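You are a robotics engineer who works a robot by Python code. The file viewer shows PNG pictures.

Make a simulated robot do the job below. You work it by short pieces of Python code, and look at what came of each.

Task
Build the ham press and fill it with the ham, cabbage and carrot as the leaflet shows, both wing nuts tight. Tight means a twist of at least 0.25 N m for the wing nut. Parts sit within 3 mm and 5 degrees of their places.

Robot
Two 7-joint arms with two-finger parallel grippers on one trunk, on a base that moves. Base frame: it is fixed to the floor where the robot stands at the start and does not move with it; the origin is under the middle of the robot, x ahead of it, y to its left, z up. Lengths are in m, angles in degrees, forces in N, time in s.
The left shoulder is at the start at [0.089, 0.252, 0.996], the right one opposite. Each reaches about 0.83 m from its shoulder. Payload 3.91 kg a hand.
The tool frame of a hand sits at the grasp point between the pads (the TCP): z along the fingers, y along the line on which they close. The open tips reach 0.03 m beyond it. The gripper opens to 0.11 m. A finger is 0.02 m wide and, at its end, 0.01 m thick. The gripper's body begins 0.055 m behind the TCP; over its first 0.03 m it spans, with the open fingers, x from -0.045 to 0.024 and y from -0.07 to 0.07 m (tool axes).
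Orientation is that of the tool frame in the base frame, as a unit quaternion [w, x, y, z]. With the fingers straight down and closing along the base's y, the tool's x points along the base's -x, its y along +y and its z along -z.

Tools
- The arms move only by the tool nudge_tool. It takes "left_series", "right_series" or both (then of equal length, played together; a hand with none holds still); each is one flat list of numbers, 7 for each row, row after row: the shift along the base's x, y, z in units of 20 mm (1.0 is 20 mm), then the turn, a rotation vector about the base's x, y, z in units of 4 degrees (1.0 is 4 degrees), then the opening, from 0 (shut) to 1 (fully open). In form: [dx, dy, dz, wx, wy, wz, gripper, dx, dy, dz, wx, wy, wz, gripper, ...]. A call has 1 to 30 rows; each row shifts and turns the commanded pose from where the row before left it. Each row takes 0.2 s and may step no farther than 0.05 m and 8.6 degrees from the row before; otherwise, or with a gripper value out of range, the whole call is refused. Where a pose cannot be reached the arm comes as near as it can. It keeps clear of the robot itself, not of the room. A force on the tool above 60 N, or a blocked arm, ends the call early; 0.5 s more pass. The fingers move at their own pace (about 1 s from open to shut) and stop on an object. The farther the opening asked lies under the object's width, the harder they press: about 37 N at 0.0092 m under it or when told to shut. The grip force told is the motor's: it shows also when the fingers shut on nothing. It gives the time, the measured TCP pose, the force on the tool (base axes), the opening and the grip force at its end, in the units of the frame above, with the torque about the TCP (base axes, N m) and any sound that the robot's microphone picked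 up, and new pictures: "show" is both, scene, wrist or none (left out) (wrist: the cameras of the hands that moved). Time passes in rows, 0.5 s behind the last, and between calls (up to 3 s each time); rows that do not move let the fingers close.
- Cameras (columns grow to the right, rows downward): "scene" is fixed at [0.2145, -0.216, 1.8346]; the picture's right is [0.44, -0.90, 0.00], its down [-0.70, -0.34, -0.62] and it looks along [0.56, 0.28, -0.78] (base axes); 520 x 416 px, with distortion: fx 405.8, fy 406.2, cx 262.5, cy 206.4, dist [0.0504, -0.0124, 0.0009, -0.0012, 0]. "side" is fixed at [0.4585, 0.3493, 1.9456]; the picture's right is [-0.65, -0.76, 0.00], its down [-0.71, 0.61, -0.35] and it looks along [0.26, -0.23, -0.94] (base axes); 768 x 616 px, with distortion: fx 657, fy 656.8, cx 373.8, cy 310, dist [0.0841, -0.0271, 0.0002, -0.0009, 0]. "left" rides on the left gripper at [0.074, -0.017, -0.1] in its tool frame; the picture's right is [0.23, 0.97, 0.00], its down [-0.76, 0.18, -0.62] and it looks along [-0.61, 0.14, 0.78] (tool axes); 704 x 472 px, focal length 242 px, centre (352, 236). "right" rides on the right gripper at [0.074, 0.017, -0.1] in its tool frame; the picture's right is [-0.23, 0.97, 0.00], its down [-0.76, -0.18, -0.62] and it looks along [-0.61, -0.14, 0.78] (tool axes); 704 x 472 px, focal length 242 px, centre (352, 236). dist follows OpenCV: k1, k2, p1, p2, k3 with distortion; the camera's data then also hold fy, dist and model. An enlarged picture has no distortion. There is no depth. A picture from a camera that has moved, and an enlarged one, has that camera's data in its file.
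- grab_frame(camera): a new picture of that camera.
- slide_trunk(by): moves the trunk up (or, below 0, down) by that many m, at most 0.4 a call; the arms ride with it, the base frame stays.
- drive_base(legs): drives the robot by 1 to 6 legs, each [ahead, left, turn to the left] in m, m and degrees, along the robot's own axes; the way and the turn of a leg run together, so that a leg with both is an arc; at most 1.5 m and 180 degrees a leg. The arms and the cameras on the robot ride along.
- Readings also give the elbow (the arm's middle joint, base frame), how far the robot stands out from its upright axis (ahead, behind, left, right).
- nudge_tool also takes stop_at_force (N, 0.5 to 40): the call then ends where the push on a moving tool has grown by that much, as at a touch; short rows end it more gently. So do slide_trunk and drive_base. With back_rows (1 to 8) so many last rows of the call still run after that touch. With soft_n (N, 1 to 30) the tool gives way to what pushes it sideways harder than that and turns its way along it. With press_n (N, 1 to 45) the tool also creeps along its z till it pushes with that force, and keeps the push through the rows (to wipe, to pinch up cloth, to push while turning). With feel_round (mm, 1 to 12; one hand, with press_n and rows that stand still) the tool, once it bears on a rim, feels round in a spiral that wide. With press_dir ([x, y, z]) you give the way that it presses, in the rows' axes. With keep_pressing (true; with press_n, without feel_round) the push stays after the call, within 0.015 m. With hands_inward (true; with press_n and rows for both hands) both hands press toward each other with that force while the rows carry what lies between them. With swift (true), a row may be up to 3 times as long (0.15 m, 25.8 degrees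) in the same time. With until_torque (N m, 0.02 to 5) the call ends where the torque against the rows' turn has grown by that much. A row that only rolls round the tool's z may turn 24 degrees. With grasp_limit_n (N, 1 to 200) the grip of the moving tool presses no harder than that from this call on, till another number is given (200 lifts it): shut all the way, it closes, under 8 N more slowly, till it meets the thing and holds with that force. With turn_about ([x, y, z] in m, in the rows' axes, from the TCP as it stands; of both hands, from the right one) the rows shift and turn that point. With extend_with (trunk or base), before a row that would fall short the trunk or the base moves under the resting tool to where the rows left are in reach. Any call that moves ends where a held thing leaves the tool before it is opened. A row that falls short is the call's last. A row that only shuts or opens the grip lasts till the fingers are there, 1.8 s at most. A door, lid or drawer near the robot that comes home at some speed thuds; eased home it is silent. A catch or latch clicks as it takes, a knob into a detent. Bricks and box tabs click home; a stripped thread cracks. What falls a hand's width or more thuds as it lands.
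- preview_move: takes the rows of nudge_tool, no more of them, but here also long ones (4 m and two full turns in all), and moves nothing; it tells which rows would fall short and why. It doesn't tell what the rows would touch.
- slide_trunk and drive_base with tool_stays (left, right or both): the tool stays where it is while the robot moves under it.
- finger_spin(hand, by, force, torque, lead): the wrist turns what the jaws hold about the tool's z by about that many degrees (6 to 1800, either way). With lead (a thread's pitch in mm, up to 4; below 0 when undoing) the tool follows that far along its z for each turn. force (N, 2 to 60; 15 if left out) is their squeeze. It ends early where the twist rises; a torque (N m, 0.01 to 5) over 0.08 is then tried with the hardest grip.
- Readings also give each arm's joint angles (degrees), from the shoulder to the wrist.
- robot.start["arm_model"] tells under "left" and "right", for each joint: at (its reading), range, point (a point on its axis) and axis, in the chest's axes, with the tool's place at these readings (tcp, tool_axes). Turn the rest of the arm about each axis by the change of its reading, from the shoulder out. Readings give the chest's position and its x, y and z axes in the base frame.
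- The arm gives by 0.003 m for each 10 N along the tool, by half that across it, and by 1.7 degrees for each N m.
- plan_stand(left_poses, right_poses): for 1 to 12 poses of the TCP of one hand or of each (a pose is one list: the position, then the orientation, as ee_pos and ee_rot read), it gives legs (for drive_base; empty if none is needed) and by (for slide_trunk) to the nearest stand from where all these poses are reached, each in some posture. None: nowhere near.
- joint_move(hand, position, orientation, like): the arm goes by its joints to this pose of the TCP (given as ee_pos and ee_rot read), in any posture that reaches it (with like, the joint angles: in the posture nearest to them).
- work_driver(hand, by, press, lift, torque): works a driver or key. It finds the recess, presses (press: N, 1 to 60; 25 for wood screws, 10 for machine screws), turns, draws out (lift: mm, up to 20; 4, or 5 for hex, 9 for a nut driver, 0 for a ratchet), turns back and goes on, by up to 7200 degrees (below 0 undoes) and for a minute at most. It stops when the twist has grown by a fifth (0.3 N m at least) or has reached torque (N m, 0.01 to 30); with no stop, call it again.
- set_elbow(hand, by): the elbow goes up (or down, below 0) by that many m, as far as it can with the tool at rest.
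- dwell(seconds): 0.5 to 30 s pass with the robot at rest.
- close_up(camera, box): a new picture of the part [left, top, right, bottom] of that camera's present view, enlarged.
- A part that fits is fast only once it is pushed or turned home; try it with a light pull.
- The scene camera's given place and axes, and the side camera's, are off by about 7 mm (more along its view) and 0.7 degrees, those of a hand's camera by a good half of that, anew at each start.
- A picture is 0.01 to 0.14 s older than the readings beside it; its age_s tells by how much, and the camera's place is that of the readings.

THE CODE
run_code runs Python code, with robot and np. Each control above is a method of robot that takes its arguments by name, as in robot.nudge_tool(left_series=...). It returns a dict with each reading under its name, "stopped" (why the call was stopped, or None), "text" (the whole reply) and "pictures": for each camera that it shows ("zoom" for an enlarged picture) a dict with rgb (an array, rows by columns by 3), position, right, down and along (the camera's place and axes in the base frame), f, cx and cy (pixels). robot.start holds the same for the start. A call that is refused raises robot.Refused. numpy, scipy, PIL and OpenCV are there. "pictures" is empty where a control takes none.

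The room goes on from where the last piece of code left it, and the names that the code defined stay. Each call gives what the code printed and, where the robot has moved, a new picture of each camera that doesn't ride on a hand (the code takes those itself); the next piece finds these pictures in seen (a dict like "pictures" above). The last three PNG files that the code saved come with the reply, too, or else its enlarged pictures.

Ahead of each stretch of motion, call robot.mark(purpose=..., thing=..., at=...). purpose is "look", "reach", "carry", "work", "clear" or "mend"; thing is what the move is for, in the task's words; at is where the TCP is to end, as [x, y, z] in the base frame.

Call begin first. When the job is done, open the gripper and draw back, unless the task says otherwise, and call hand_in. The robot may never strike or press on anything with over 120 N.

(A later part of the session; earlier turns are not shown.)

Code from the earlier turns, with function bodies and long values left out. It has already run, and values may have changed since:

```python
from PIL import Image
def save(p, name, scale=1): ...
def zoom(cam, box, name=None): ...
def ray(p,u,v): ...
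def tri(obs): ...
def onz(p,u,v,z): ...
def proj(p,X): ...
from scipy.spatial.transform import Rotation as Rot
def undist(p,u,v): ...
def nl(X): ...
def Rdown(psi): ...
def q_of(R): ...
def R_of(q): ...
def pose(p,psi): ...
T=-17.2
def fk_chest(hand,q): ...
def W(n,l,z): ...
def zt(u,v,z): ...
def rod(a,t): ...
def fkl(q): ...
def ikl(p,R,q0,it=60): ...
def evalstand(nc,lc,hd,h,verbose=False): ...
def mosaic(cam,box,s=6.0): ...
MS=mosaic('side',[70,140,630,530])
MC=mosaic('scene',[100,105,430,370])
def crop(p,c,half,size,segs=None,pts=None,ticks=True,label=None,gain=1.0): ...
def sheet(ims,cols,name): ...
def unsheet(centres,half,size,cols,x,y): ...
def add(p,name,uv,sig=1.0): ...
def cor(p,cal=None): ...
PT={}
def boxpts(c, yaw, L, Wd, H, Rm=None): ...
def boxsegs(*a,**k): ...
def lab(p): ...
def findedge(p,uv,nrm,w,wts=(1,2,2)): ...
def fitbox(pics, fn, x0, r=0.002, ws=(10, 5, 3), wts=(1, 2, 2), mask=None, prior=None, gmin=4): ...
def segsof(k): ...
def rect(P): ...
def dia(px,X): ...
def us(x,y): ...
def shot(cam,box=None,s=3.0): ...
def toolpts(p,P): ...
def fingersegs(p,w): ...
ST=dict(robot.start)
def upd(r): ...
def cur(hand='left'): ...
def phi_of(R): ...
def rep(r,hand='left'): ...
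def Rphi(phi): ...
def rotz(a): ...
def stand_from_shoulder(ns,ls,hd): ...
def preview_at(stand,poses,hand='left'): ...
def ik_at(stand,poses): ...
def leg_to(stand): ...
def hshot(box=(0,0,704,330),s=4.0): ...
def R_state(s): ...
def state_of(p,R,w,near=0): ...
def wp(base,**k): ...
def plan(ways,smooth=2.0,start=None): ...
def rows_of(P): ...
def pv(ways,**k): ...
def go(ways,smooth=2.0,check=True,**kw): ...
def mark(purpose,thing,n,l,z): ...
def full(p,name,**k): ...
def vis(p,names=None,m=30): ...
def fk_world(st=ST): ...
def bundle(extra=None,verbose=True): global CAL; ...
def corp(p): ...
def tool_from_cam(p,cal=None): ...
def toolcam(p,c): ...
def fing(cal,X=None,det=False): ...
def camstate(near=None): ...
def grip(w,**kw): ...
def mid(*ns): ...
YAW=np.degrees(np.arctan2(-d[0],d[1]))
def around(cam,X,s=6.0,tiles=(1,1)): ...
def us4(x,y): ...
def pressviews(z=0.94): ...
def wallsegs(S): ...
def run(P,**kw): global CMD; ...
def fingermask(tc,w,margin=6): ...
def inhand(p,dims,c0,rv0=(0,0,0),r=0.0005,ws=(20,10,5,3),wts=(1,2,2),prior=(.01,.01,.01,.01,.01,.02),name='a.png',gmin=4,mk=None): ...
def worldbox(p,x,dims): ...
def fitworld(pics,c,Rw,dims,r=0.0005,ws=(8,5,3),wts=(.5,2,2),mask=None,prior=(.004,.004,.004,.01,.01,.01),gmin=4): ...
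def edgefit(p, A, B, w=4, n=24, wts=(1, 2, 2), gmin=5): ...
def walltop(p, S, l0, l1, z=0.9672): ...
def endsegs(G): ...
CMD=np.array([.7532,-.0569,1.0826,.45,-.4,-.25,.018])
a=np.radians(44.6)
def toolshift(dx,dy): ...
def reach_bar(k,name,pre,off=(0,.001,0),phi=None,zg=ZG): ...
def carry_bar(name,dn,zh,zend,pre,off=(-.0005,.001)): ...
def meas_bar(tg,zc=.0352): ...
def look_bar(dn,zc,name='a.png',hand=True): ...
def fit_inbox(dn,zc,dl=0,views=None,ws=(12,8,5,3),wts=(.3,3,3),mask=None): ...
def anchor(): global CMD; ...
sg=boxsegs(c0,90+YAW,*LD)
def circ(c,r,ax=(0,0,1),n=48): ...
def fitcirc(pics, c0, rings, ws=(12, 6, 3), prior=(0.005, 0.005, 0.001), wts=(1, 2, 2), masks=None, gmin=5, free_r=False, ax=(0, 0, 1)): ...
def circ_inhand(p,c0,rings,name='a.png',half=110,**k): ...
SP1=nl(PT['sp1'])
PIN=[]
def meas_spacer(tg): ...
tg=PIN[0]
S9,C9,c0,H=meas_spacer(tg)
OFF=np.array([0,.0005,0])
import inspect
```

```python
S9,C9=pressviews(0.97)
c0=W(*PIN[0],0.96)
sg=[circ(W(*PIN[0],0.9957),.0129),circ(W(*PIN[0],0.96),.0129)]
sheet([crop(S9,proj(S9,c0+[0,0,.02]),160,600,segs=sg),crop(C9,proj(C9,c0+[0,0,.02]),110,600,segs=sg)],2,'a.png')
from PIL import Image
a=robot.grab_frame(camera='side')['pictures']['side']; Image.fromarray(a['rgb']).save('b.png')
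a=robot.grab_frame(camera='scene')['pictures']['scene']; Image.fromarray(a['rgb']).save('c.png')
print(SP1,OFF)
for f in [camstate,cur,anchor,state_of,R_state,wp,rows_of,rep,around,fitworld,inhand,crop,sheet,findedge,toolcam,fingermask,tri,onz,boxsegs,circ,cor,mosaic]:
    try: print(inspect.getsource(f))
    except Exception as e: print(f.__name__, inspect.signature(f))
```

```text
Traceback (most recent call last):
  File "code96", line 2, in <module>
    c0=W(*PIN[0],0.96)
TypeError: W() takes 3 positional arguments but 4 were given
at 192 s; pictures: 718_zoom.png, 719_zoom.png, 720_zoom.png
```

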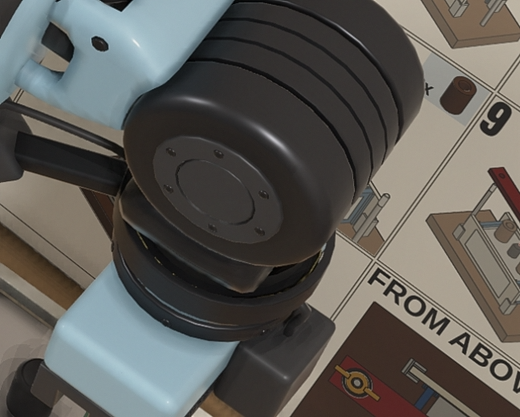

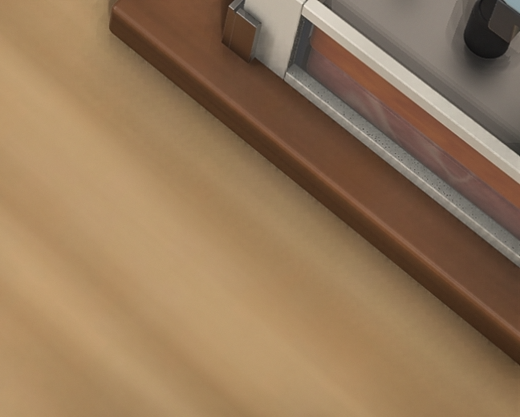

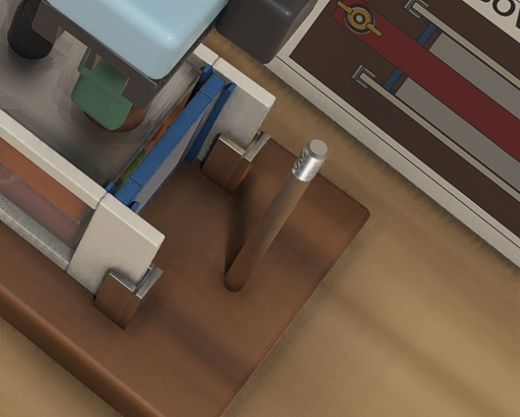

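```python
print(PIN,SP1,OFF)
c0=W(PIN[0][0],PIN[0][1],0.96)
sg=[circ(c0+[0,0,.0357],.0129),circ(c0,.0129)]
sheet([crop(S9,proj(S9,c0+[0,0,.02]),160,600,segs=sg),crop(C9,proj(C9,c0+[0,0,.02]),110,600,segs=sg)],2,'a.png')
from PIL import Image
a=robot.grab_frame(camera='side')['pictures']['side']; Image.fromarray(a['rgb']).save('b.png')
a=robot.grab_frame(camera='scene')['pictures']['scene']; Image.fromarray(a['rgb']).save('c.png')
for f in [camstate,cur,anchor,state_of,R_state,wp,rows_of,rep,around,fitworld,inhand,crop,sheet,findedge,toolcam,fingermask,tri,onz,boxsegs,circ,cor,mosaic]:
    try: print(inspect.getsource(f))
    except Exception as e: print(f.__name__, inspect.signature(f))
```

```text
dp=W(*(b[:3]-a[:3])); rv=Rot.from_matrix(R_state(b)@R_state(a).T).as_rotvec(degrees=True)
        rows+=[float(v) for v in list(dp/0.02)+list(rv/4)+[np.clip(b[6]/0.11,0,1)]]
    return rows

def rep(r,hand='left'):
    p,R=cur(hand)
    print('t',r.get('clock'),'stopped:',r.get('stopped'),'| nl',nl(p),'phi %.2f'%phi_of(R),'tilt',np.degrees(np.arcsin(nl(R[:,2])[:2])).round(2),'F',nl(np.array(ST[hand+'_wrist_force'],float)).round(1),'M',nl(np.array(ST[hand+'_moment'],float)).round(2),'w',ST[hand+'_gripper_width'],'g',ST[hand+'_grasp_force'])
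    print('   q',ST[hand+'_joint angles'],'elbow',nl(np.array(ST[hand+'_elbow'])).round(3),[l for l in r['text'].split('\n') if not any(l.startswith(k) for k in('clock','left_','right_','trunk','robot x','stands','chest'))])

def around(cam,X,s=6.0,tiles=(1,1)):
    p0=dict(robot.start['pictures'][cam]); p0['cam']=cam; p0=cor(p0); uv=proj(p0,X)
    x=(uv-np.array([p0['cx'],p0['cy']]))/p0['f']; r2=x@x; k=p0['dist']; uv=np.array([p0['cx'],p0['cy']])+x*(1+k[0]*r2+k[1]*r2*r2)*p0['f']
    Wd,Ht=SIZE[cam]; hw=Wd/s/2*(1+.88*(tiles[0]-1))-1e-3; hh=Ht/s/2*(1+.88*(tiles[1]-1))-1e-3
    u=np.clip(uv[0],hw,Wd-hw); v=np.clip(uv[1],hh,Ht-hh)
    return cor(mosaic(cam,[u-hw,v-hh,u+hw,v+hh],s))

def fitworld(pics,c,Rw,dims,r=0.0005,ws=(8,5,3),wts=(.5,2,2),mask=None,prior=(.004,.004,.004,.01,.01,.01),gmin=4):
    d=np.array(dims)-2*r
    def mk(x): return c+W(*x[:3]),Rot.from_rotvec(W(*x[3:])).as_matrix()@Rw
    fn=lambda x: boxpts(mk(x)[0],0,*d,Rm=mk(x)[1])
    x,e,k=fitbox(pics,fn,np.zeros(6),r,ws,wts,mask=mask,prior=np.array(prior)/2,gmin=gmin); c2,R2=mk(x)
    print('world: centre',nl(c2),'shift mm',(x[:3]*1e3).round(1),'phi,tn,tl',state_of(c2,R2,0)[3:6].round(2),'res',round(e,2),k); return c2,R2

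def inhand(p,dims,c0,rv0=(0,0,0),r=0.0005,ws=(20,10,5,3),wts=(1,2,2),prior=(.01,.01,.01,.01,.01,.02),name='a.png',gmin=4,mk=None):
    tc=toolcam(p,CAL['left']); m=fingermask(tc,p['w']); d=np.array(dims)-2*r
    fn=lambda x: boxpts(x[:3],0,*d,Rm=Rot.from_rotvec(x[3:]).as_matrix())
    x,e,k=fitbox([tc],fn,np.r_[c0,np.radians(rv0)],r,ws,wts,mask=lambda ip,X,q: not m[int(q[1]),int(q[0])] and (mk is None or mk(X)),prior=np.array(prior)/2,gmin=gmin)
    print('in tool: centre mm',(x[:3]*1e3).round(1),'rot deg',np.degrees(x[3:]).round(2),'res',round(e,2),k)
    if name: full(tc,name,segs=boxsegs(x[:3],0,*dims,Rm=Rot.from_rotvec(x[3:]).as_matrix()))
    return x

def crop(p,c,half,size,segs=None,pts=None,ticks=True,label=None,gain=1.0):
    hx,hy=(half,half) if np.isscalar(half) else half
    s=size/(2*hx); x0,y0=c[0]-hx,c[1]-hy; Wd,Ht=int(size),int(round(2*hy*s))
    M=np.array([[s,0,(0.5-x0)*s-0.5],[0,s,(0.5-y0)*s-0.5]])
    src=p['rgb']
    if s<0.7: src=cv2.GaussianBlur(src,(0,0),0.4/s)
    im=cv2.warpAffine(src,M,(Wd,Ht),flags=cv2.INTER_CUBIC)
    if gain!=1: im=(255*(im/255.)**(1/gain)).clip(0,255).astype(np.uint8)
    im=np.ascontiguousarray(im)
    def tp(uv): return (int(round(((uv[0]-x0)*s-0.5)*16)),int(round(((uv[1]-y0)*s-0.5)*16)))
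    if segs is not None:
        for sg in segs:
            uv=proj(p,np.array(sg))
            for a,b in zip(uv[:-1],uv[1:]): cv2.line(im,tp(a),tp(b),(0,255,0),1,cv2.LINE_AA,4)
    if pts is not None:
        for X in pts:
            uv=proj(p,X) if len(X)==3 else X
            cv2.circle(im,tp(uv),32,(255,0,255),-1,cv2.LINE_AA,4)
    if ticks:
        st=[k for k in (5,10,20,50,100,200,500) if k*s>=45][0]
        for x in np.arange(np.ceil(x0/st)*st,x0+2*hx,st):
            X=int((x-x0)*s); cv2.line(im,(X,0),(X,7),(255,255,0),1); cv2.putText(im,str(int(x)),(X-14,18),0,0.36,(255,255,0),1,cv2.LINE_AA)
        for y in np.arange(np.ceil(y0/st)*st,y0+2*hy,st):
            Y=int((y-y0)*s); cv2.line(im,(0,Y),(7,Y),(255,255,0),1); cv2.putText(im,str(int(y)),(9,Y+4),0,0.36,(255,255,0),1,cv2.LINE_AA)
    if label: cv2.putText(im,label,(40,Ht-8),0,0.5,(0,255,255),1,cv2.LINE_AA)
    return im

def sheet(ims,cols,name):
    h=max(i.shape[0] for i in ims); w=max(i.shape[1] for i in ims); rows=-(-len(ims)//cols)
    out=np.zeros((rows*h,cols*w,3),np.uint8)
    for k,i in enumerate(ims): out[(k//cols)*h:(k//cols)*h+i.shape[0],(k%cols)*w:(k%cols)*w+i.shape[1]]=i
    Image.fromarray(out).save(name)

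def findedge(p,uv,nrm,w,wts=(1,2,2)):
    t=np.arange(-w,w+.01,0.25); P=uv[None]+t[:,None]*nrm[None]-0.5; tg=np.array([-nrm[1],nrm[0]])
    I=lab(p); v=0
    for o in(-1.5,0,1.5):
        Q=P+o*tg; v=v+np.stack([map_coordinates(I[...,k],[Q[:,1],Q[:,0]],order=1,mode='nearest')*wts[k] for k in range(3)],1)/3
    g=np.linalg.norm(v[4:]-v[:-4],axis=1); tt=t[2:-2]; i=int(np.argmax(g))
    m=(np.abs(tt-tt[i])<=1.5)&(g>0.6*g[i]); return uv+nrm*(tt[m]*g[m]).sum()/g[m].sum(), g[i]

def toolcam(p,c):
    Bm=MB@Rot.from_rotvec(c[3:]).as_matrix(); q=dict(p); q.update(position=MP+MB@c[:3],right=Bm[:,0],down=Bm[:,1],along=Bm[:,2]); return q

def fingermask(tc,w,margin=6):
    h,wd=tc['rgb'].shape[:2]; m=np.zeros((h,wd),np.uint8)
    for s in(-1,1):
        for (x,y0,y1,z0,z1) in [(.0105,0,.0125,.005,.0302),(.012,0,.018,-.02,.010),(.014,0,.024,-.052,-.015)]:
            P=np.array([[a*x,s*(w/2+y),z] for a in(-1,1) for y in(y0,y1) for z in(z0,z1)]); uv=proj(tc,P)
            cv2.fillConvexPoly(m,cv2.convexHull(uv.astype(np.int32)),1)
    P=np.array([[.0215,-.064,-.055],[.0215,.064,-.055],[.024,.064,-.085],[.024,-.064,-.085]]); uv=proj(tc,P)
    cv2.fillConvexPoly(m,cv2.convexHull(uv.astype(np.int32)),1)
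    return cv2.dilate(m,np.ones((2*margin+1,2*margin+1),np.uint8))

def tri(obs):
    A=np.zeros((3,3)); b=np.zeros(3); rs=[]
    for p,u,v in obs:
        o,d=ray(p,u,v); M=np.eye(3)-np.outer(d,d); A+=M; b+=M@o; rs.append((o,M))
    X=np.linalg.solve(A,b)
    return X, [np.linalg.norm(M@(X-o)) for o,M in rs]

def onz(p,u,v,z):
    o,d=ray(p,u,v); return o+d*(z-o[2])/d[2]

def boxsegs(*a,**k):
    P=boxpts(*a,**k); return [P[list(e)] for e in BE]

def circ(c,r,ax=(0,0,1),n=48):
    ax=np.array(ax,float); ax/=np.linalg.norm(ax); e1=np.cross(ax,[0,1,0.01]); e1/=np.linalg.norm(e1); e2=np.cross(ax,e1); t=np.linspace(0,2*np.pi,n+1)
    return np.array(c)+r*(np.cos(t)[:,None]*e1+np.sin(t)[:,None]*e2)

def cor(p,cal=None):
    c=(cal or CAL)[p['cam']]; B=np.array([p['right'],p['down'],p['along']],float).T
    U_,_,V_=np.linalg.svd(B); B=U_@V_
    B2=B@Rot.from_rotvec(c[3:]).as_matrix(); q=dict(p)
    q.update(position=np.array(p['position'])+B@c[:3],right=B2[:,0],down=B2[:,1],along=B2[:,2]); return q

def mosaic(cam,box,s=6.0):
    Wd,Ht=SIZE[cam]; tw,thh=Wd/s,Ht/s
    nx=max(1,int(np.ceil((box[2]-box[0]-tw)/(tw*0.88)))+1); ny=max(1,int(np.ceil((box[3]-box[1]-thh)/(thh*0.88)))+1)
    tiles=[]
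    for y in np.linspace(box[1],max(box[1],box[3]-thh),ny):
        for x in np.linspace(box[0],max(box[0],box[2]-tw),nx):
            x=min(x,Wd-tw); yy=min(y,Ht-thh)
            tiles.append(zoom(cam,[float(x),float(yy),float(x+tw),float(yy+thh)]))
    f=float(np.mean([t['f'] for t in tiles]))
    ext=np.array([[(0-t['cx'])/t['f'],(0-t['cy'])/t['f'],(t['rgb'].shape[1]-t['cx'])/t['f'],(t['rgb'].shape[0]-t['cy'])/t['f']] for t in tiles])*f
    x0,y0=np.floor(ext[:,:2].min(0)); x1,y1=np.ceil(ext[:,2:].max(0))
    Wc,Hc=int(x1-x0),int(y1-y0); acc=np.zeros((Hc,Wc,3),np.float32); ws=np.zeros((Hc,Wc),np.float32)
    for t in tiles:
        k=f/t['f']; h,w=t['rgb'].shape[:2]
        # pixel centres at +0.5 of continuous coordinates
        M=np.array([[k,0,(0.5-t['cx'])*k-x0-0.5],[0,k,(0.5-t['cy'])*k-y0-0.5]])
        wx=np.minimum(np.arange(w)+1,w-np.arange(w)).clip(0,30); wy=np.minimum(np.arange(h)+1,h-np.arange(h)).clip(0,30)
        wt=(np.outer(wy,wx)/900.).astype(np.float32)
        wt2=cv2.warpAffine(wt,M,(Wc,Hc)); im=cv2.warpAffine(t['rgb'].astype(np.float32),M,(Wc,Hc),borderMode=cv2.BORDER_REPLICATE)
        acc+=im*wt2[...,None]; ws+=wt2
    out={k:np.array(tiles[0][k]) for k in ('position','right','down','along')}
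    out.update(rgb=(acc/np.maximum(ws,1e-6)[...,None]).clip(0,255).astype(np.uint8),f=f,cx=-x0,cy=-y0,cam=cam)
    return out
at 192 s; pictures: a.png, b.png, c.png
```

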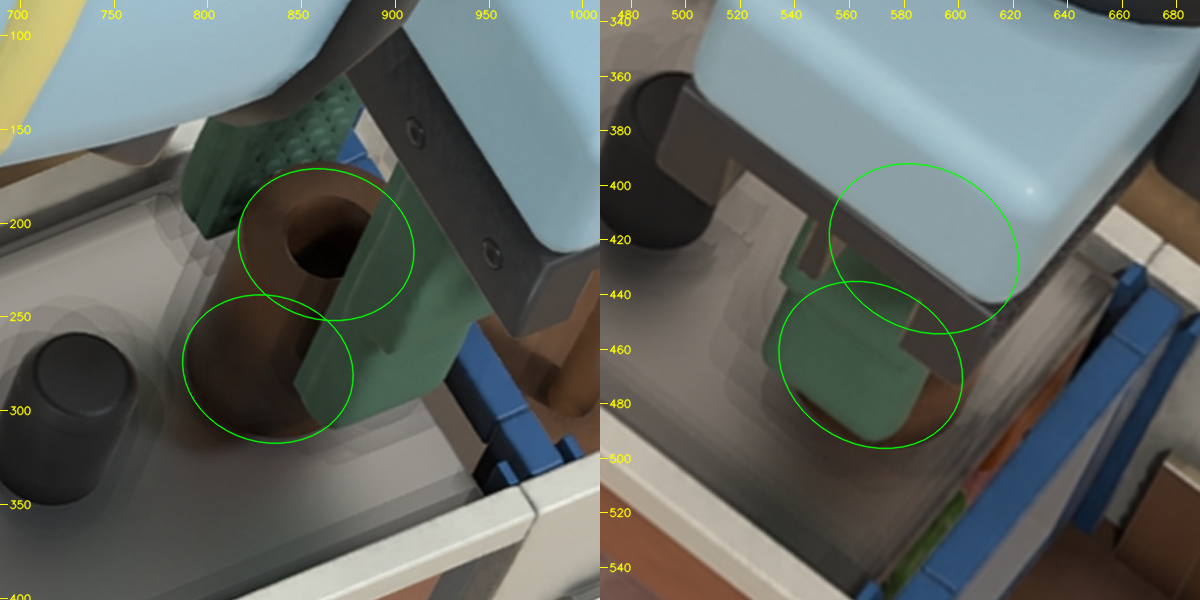

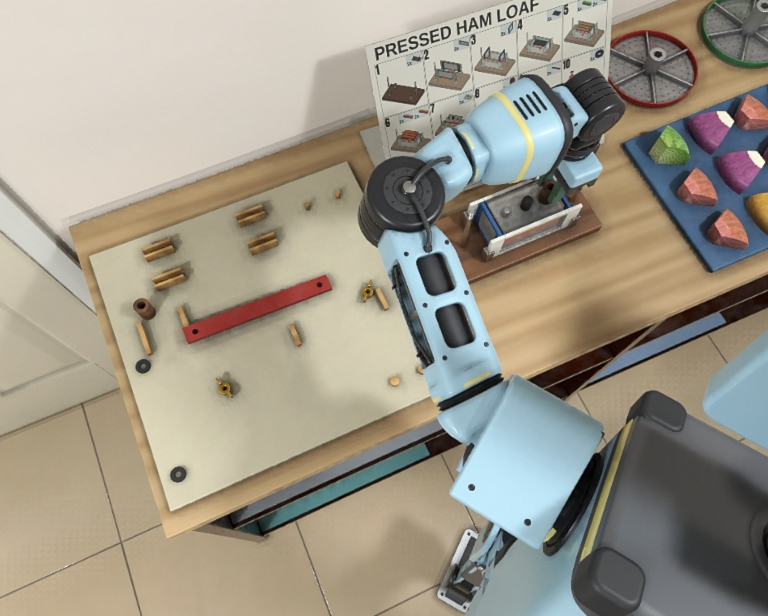

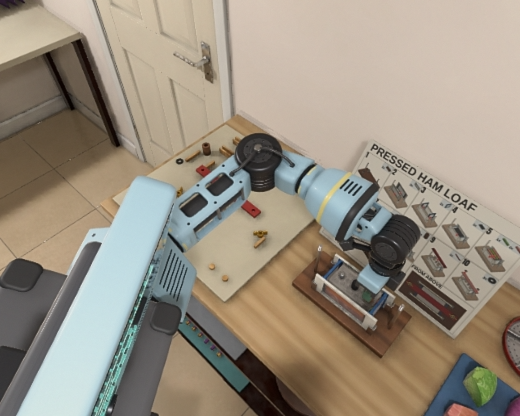

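```python
print(SP1)
mark('clear','spacer',CMD[0],CMD[1],1.085)
grip(0.033)
mark('reach','spacer',SP1[0],SP1[1],0.9405)
go([dict(z=1.05,w=0.036,v=0.035),dict(z=1.095,dl=0.02,w=0.042),dict(n=0.80,l=0.40,z=1.09,phi=-60),dict(n=SP1[0]-0.005,l=SP1[1]-0.01,z=1.02,phi=-45),dict(n=SP1[0],l=SP1[1],z=0.975,v=0.035),dict(z=0.9405,v=0.02)],smooth=2.0)
H=hshot(box=(250,90,460,300),s=5)
x=circ_inhand(H,[0,0,.0146],[(0.0129,0),(0.0055,0)])
```

```text
[0.8578 0.6583 0.9256]
t 192.2 stopped: None | nl [ 0.7519 -0.0334  1.0115] phi -89.79 tilt [-0.07 -0.09] F [-0.8 -0.5  0.5] M [ 0.02 -0.02 -0.01] w 0.0328 g 0.1
   q [-48.1, 123.0, 68.7, 90.4, 100.1, -84.4, -3.5] elbow [0.702 0.273 1.227] ["left joints allow a turn about the tool's z of: [170.0, -170.0]"]
   rows 1 meas-cmd mm [-0.7 -0.4 -0.2] deg [ 0.01 -0.09  0.07]
t 197.3 stopped: None | nl [0.8589 0.6595 0.9401] phi -45.06 tilt [0.14 0.08] F [ 0.3 -0.9 -0.3] M [-0.03  0.01 -0.01] w 0.0422 g 0.1
   q [-44.8, 64.5, 82.7, 44.7, 74.2, -92.2, -60.4] elbow [0.572 0.55  1.126] ["left joints allow a turn about the tool's z of: [110.0, -240.0]"]
   rows 23 meas-cmd mm [ 1.1  1.2 -0.4] deg [-0.06  0.08 -0.14]
in tool mm [ 0.22 -0.68 14.44  0.    0.  ] res 1.24 22
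at 197 s; pictures: scene, side, a.png
```

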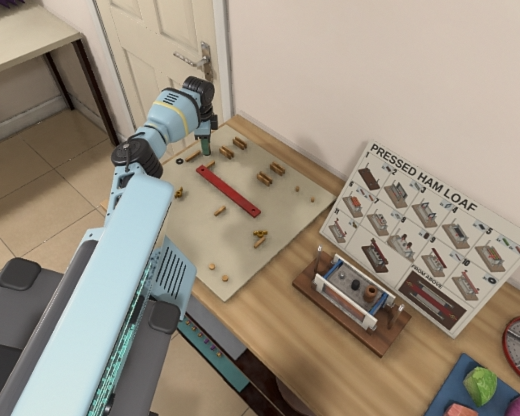

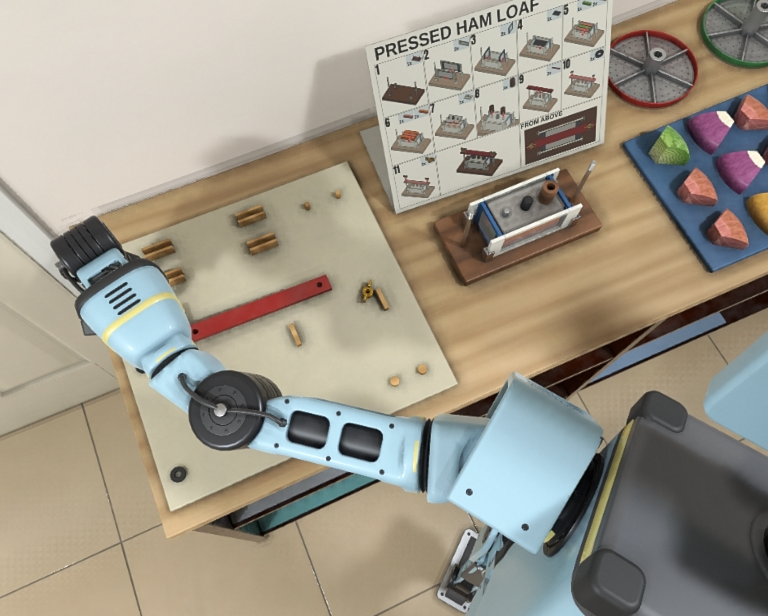

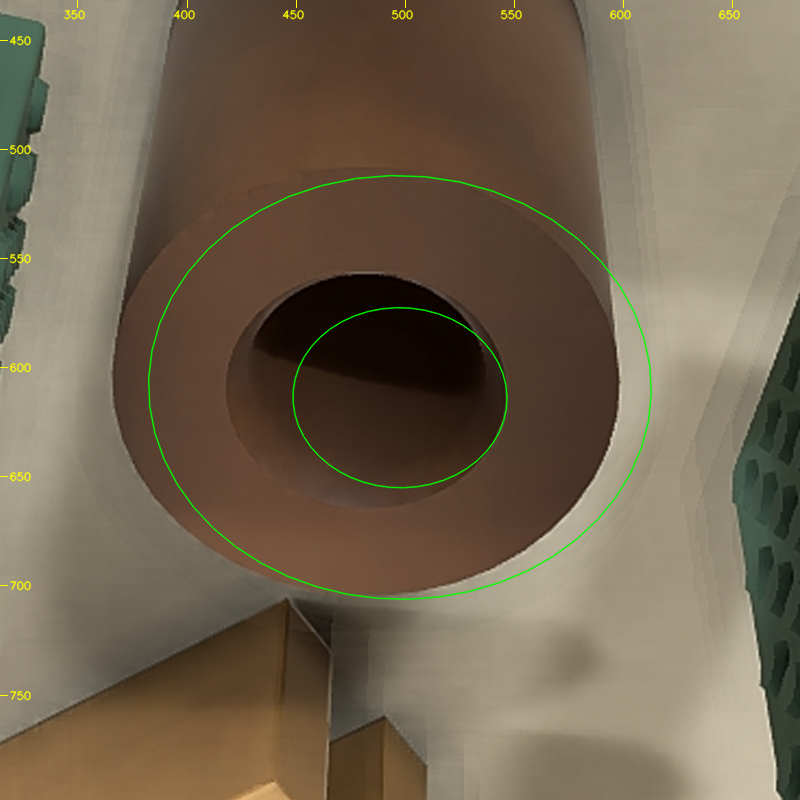

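```python
x=circ_inhand(H,[0.0003,-0.0023,.0146],[(0.0129,0),(0.0072,0)],gmin=2)
S9,C9=pressviews(0.97)
c0=W(PIN[0][0],PIN[0][1],0.996)
xs,e,k=fitcirc([S9,C9],c0,[(0.0129,0),(0.0072,0)],ws=(5,3,2),prior=(.003,.003,.003),gmin=2); print(nl(xs[:3]),e,k)
sg=[circ(xs[:3],.0129),circ(xs[:3]-[0,0,.0357],.0129)]
sheet([crop(S9,proj(S9,c0+W(0,.03,-.02)),260,700,segs=sg),crop(C9,proj(C9,c0+W(0,.03,-.02)),170,700,segs=sg)],2,'b.png')
```

```text
in tool mm [ 0.01 -2.43 14.7   0.12 -0.  ] res 0.11 93
[ 0.7529 -0.0331  0.9967] 0.14018019356859893 191
at 197 s; pictures: a.png, b.png
```

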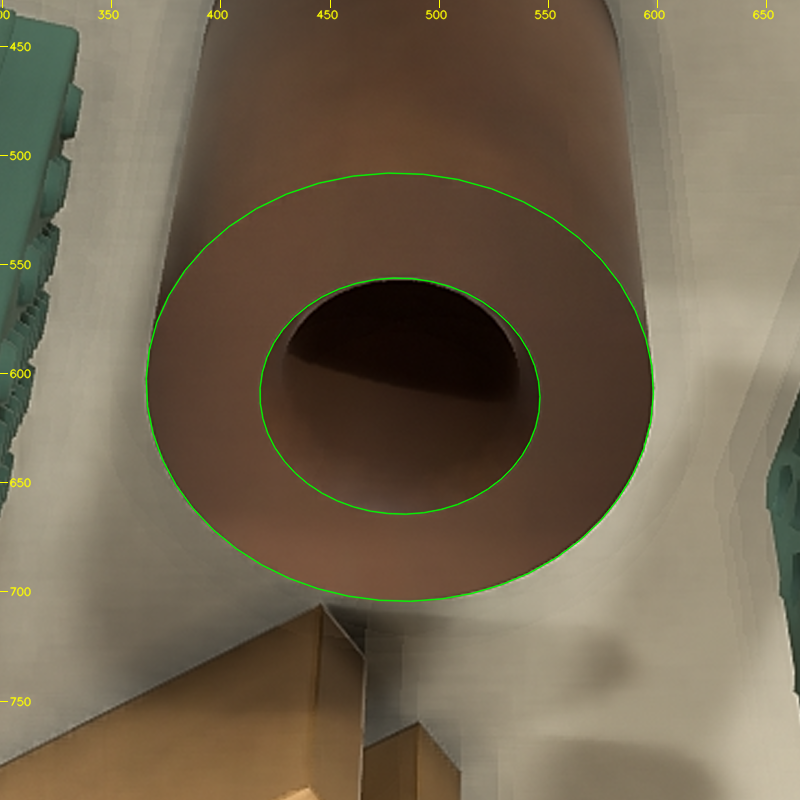

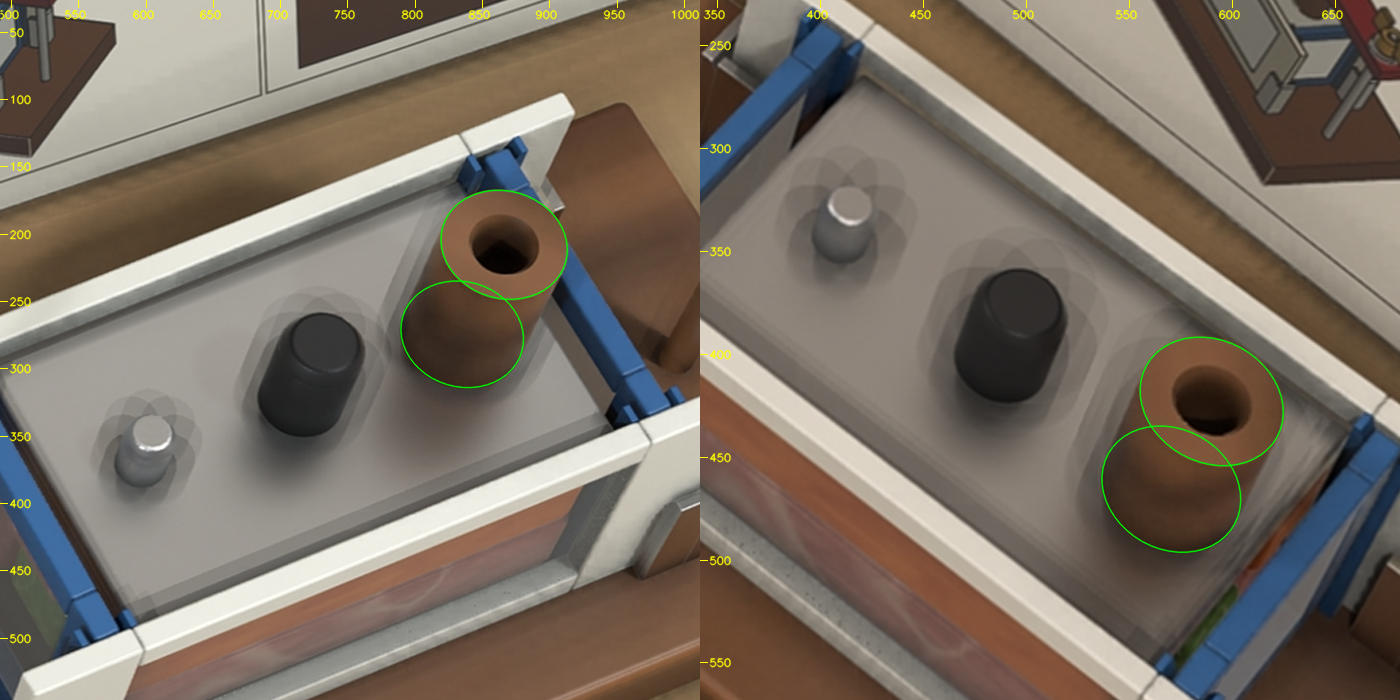

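```python
go([dict(w=0.032,t=1,**toolshift(0,-0.0020))],smooth=1.0)
grip(0.0,grasp_limit_n=20)
mark('carry','spacer',PIN[1][0],PIN[1][1],1.0115)
tg=np.array(PIN[1][:2])-[0.0002,0.0007]
go([dict(z=0.985,v=0.03),dict(z=1.06,dn=-0.01,dl=-0.04),dict(n=0.78,l=0.35,z=1.10,phi=-70),dict(n=tg[0],l=tg[1]+0.02,z=1.10,phi=-89.8),dict(l=tg[1],z=1.07,v=0.03),dict(z=1.030,v=0.02)],smooth=2.0)
S9,C9,c0,H=meas_spacer(PIN[1])
x=circ_inhand(H,[0,-.0004,.0146],[(0.0129,0),(0.0072,0)],gmin=2,name='b.png')
```

```text
t 198.0 stopped: None | nl [0.8571 0.6579 0.9394] phi -45.06 tilt [ 0.11 -0.03] F [ 0.1  0.  -0.4] M [0.01 0.03 0.  ] w 0.0322 g 0.0
   q [-44.9, 63.8, 82.9, 46.2, 74.2, -92.4, -59.7] elbow [0.566 0.551 1.123] ["left joints allow a turn about the tool's z of: [110.0, -240.0]"]
   rows 2 meas-cmd mm [ 0.8  1.  -1.1] deg [-0.06 -0.03 -0.11]
t 199.0 stopped: None | nl [0.8571 0.6579 0.9395] phi -45.06 tilt [ 0.11 -0.03] F [0.3 0.3 0.2] M [0.01 0.03 0.01] w 0.0239 g 18.2
   q [-44.9, 63.8, 82.9, 46.2, 74.2, -92.4, -59.7] elbow [0.566 0.551 1.123] ["left joints allow a turn about the tool's z of: [110.0, -240.0]"]
   rows 1 meas-cmd mm [ 0.8  1.  -1. ] deg [-0.06 -0.03 -0.11]
t 203.8 stopped: None | nl [0.7514 0.0443 1.0292] phi -89.89 tilt [-0.14 -0.18] F [ 0.5  0.1 -0.2] M [ 0.02 -0.    0.01] w 0.0235 g 18.2
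   q [-47.4, 109.4, 74.2, 101.8, 96.9, -91.0, -4.3] elbow [0.701 0.346 1.212] ["left joints allow a turn about the tool's z of: [160.0, -170.0]"]
   rows 22 meas-cmd mm [-0.9  1.2 -0.8] deg [-0.09 -0.18  0.14]
[  0.7531   0.0443   1.029  -89.9497  -0.1028   0.2458   0.    ]
in tool mm [ 0.19 -0.03 14.83  0.15 -0.  ] res 0.14 73
at 204 s; pictures: scene, side, a.png, b.png
```

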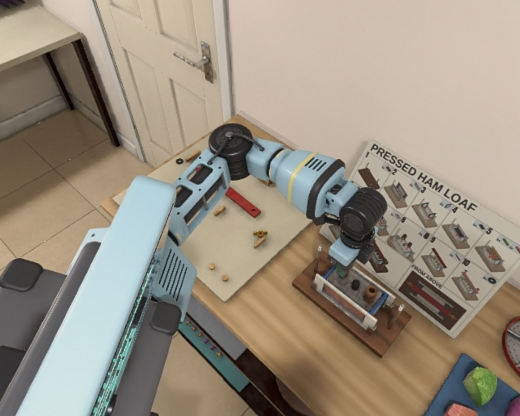

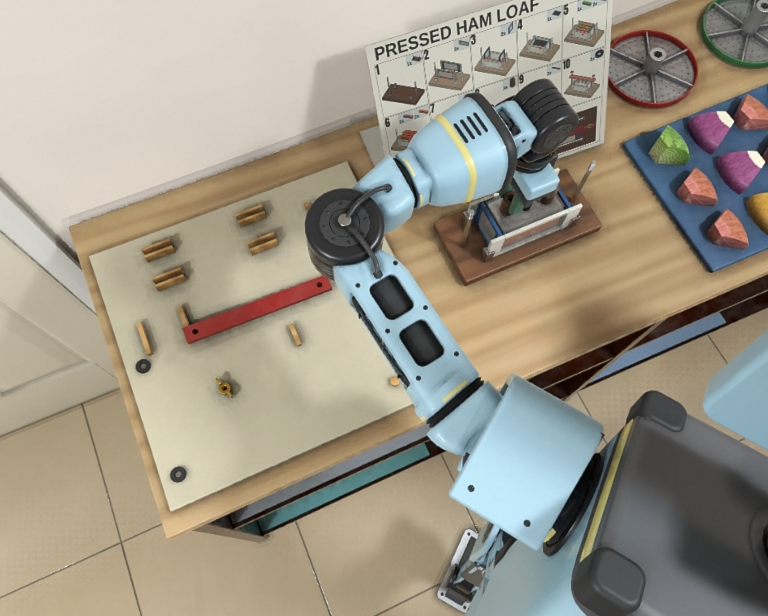

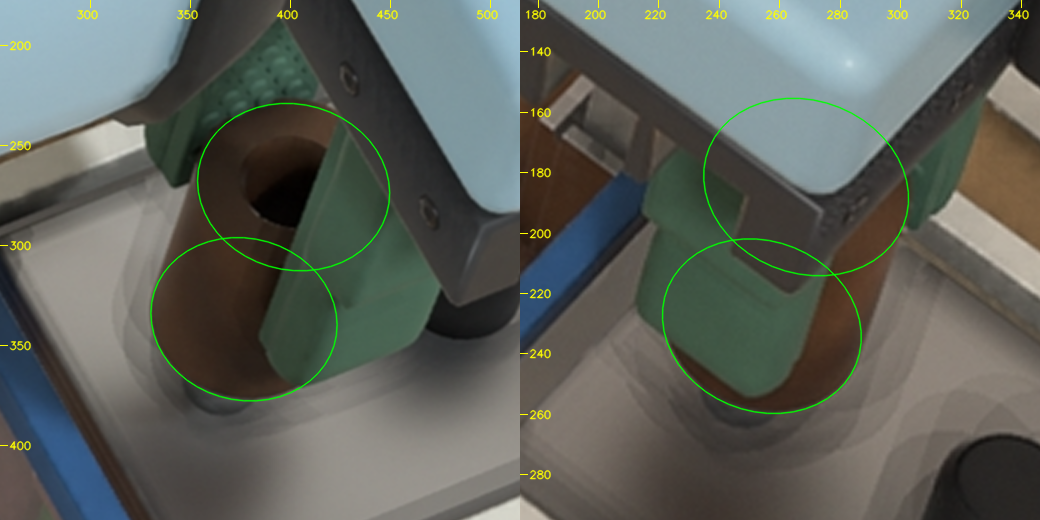

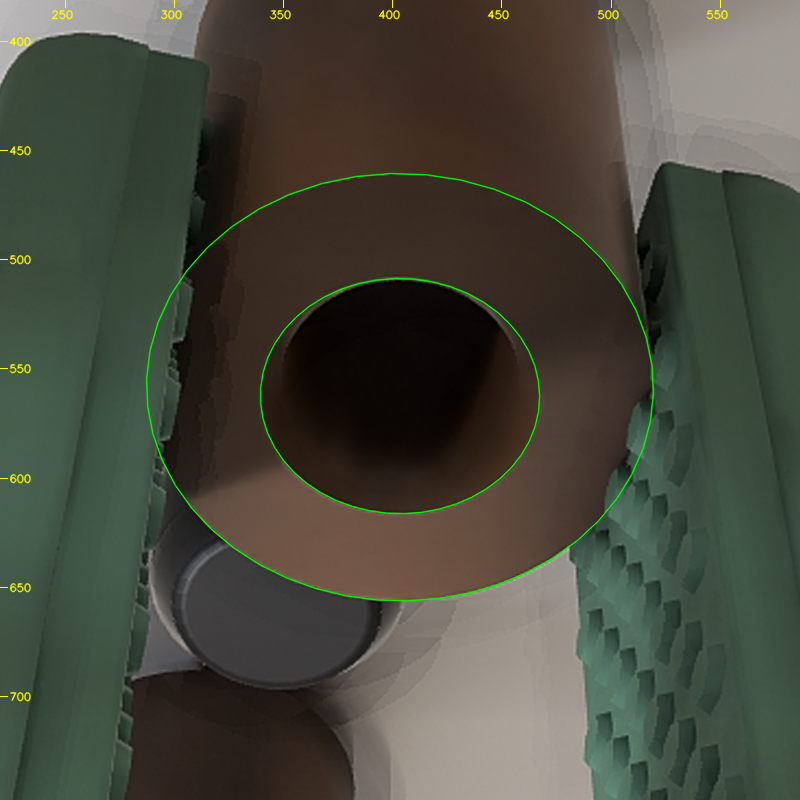

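```python
go([dict(z=1.015,v=0.005),dict(z=1.0085,v=0.002)],smooth=1.0,stop_at_force=4)
S9,C9,c0,H=meas_spacer(PIN[1])
```

```text
t 206.0 stopped: stopped in row 8 (left hand): the force on the tool changed by as much as was asked; the commanded pose now lies on the row's line, as far along as the tool got | nl [0.7521 0.0439 1.0112] phi -89.89 tilt [-0.04 -0.25] F [0.6 0.5 0.4] M [ 0.01 -0.04 -0.03] w 0.0235 g 18.2
   q [-47.3, 109.3, 71.5, 102.3, 96.2, -88.3, -4.2] elbow [0.701 0.351 1.206] ["left joints allow a turn about the tool's z of: [160.0, -170.0]", "stopped in row 8 (left hand): the force on the tool changed by as much as was asked; the commanded pose now lies on the row's line, as far along as the tool got"]
   rows 8 meas-cmd mm [-0.2  0.8  0. ] deg [-0.09 -0.25  0.04]
[  0.7518   0.0438   1.011  -89.8604  -0.086    0.1971   0.    ]
at 206 s; pictures: scene, side, a.png
```

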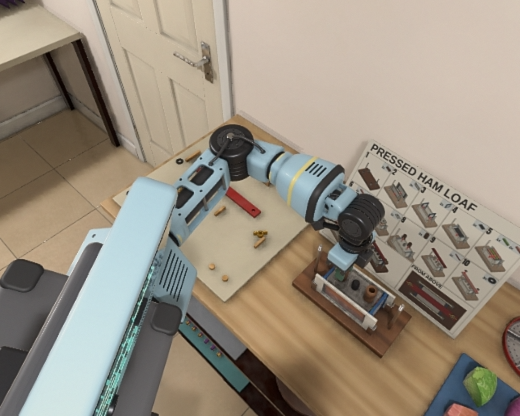

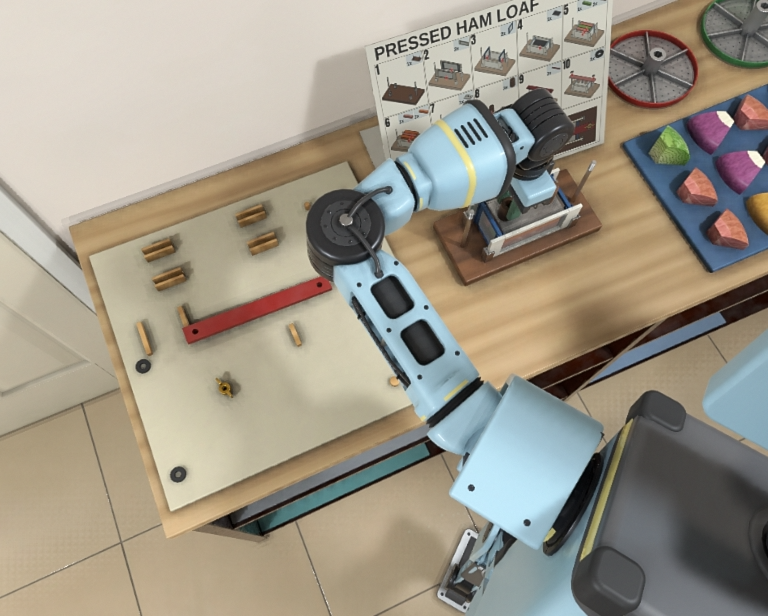

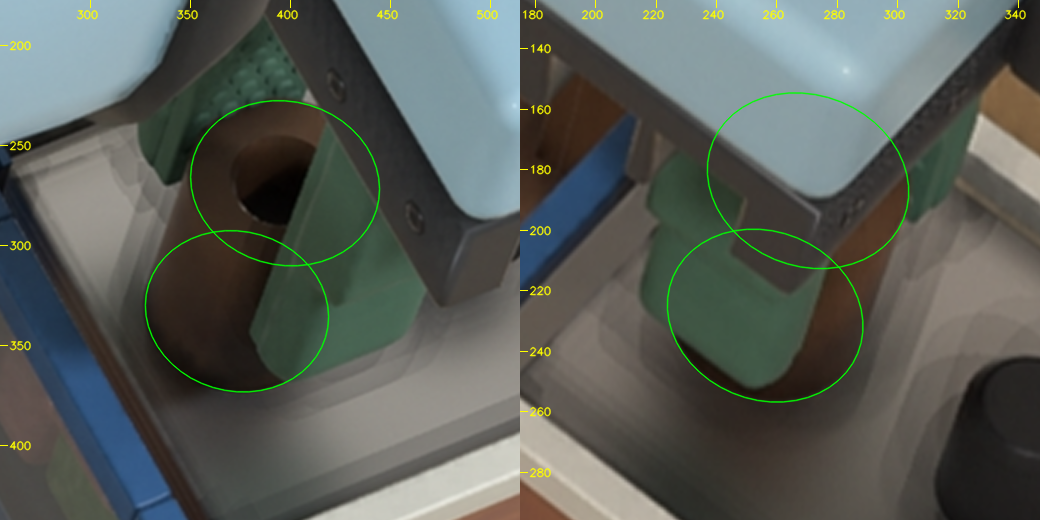

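```python
print(PT.keys())
bL=W(0.785,0.5937,0.9115); bR=W(0.7856,0.3739,0.9006)
S0=cor(MS); C0=cor(MC)
u=(bL-bR)/np.linalg.norm(bL-bR); 
Rb=Rot.from_rotvec(W(2.84,0,0),degrees=True).as_matrix()
sheet([crop(S0,proj(S0,bL),130,450,pts=[bL]),crop(S0,proj(S0,bR),130,450,pts=[bR]),crop(C0,proj(C0,bL),90,450,pts=[bL]),crop(C0,proj(C0,bR),90,450,pts=[bR])],2,'a.png')
```

```text
dict_keys(['FLfo', 'FLno', 'FRfo', 'FRft', 'FRno', 'FRnt', 'NLfo', 'NLft', 'NLno', 'NLnt', 'NRfo', 'NRft', 'NRno', 'NRnt', 'barL', 'barR', 'feLf', 'feLn', 'feRf', 'feRn', 'fwLf', 'fwLn', 'fwRf', 'fwRn', 'fwsL', 'fwsR', 'matF', 'nut1', 'nut2', 'nwLf', 'nwLn', 'nwRf', 'nwRn', 'nwsL', 'pinF', 'pinN', 'rodL', 'rodR', 'sp1', 'w1', 'w2', 'leaf', 'peg1', 'peg2'])
at 206 s; pictures: a.png
```

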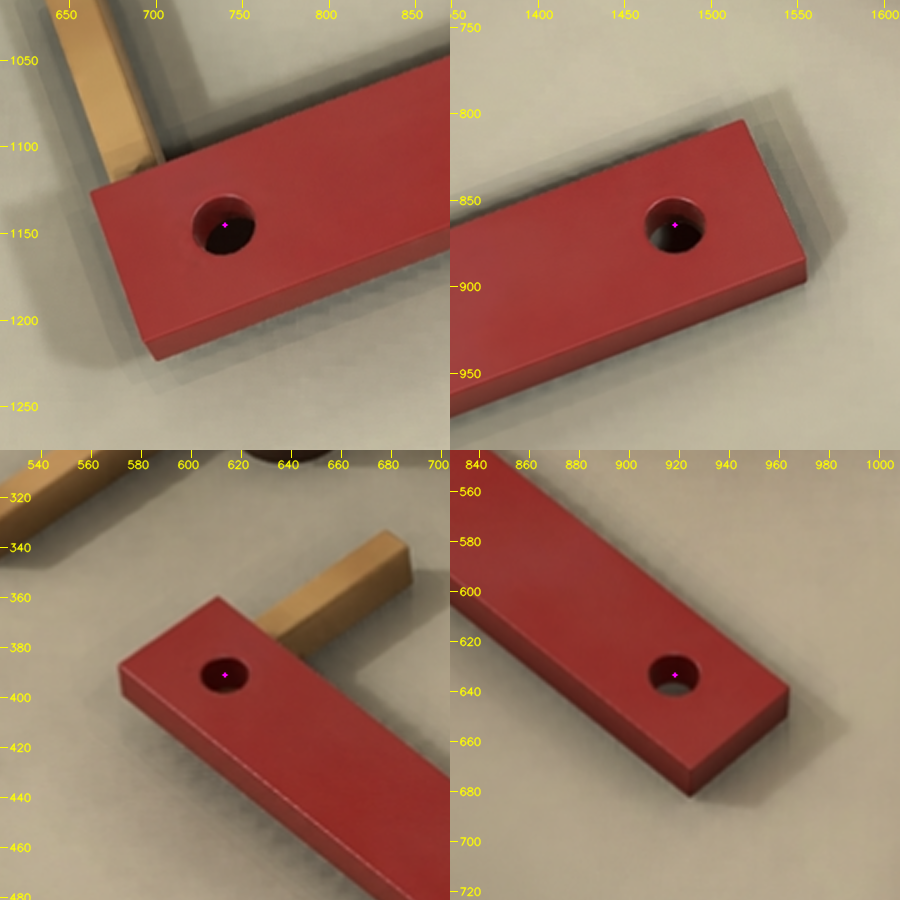

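```python
def barR(x): return Rot.from_rotvec(W(*x[3:6])).as_matrix()@Rb@Rot.from_euler('z',90+T,degrees=True).as_matrix()
cb0=(bL+bR)/2-np.array([0,0,.005])
fn=lambda x: boxpts(cb0+W(*x[:3]),0,0.256+x[6],0.028+x[7],0.0095+x[8],Rm=barR(x))
x,e,k=fitbox([S0,C0],fn,np.zeros(9),0.0003,(10,6,3),(.5,2,2),prior=[.003]*3+[.01]*3+[.01,.004,.002])
print((x*1e3).round(2),e,k)
BD=np.array([.256,.028,.0095])+x[6:]+.0006; cb=cb0+W(*x[:3]); RB=barR(x); print(BD,nl(cb),nl(RB[:,0]),nl(RB[:,2]))
hs=[]
for b in(bL,bR):
    xs,e,k=fitcirc([S0,C0],b,[(0.0053,0)],ws=(4,3,2),prior=(.003,.003,.003),gmin=3,free_r=True,ax=RB[:,2]); print(nl(xs[:3]),xs[3]+.0053,e,k,RB.T@(xs[:3]-cb)); hs.append(xs)
sg=boxsegs(cb,0,*BD,Rm=RB)+[circ(h[:3],.0053+h[3]) for h in hs]
sheet([crop(S0,proj(S0,bL),130,450,segs=sg),crop(S0,proj(S0,bR),130,450,segs=sg),crop(C0,proj(C0,bL),90,450,segs=sg),crop(C0,proj(C0,bR),90,450,segs=sg)],2,'a.png')
```

```text
[ 0.04  0.4   0.01 -3.12  0.8   0.86 -0.59 -0.9  -0.11] 0.0867533512506955 105
[0.256  0.0277 0.01  ] [0.7853 0.4842 0.9011] [-0.0008  0.9989  0.0464] [ 0.0008 -0.0464  0.9989]
[0.7851 0.5939 0.9112] 0.004891708517569631 0.12568047122051118 96 [0.1101 0.0002 0.005 ]
[0.7855 0.374  0.9005] 0.004901518099697227 0.10547153270384235 96 [-0.1101 -0.      0.0046]
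at 206 s; pictures: a.png
```

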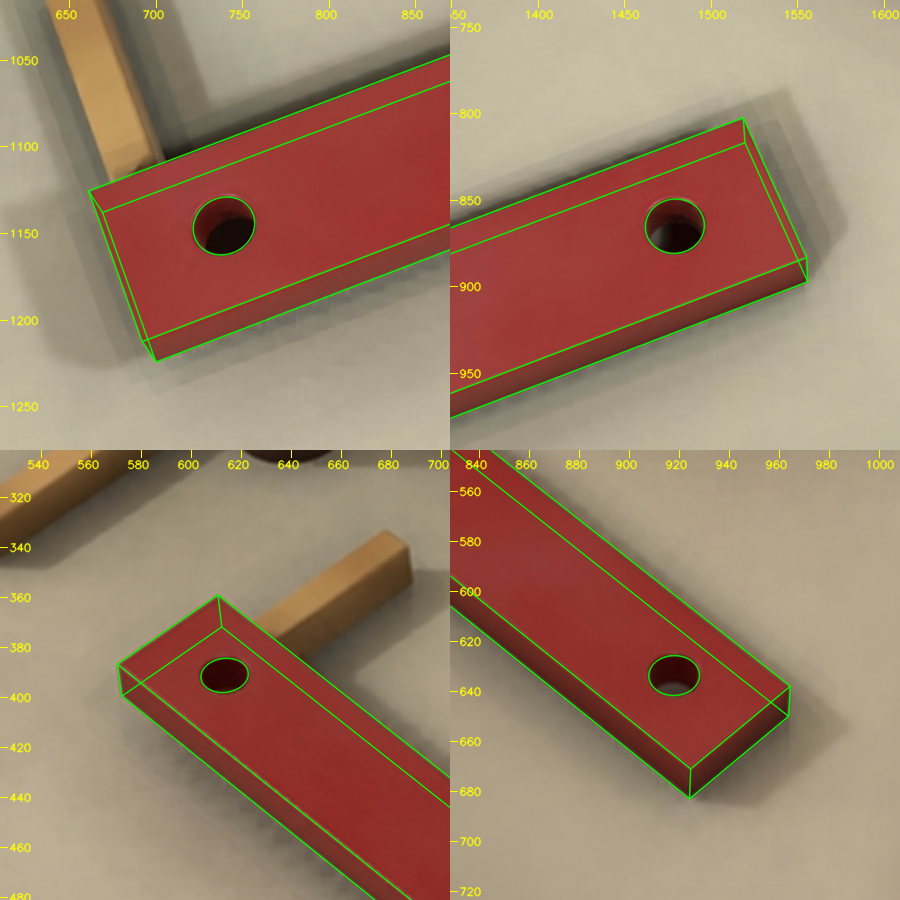

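```python
mark('clear','spacer',CMD[0],CMD[1],1.085)
grip(0.033)
BG=nl(cb+RB[:,2]*0.022); print(BG)
mark('reach','red bar',*BG)
go([dict(z=1.05,w=0.036,v=0.035),dict(z=1.095,dl=0.015,w=0.044),dict(n=0.765,l=0.22,z=1.09),dict(n=BG[0],l=BG[1]-0.02,z=1.0,phi=-89.95,tn=2.66),dict(l=BG[1]-0.001,z=0.955,v=0.035),dict(l=BG[1]-0.0005,z=BG[2]+0.0005,v=0.02)],smooth=2.0)
H=hshot(box=(200,0,520,330),s=4)
x=inhand(H,BD,[0,0,.022],ws=(14,8,4,3),prior=(.004,.004,.002,.01,.01,.02))
```

```text
t 206.6 stopped: None | nl [0.752  0.0439 1.0111] phi -89.89 tilt [-0.07 -0.09] F [-0.5 -0.5  0. ] M [-0.04 -0.    0.04] w 0.0332 g 0.1
   q [-47.3, 109.3, 71.5, 102.3, 96.2, -88.3, -4.2] elbow [0.701 0.351 1.206] ["left joints allow a turn about the tool's z of: [160.0, -170.0]"]
   rows 1 meas-cmd mm [-0.2  0.9 -0.1] deg [-0.09 -0.09  0.07]
[0.7854 0.4832 0.923 ]
t 210.3 stopped: None | nl [0.7862 0.4835 0.9227] phi -90.05 tilt [-0.04  2.45] F [-0.2  0.4  0. ] M [-0.02  0.   -0.01] w 0.0446 g 0.0
   q [-44.8, 49.9, 75.6, 100.0, 74.5, -96.4, -64.0] elbow [0.499 0.582 1.093] ["left joints allow a turn about the tool's z of: [110.0, -240.0]"]
   rows 17 meas-cmd mm [ 0.8  0.8 -0.8] deg [-0.1  -0.21  0.04]
in tool: centre mm [-0.  -1.7 20.9] rot deg [ 0.01  0.19 -0.21] res 0.11 28
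at 210 s; pictures: scene, side, a.png
```

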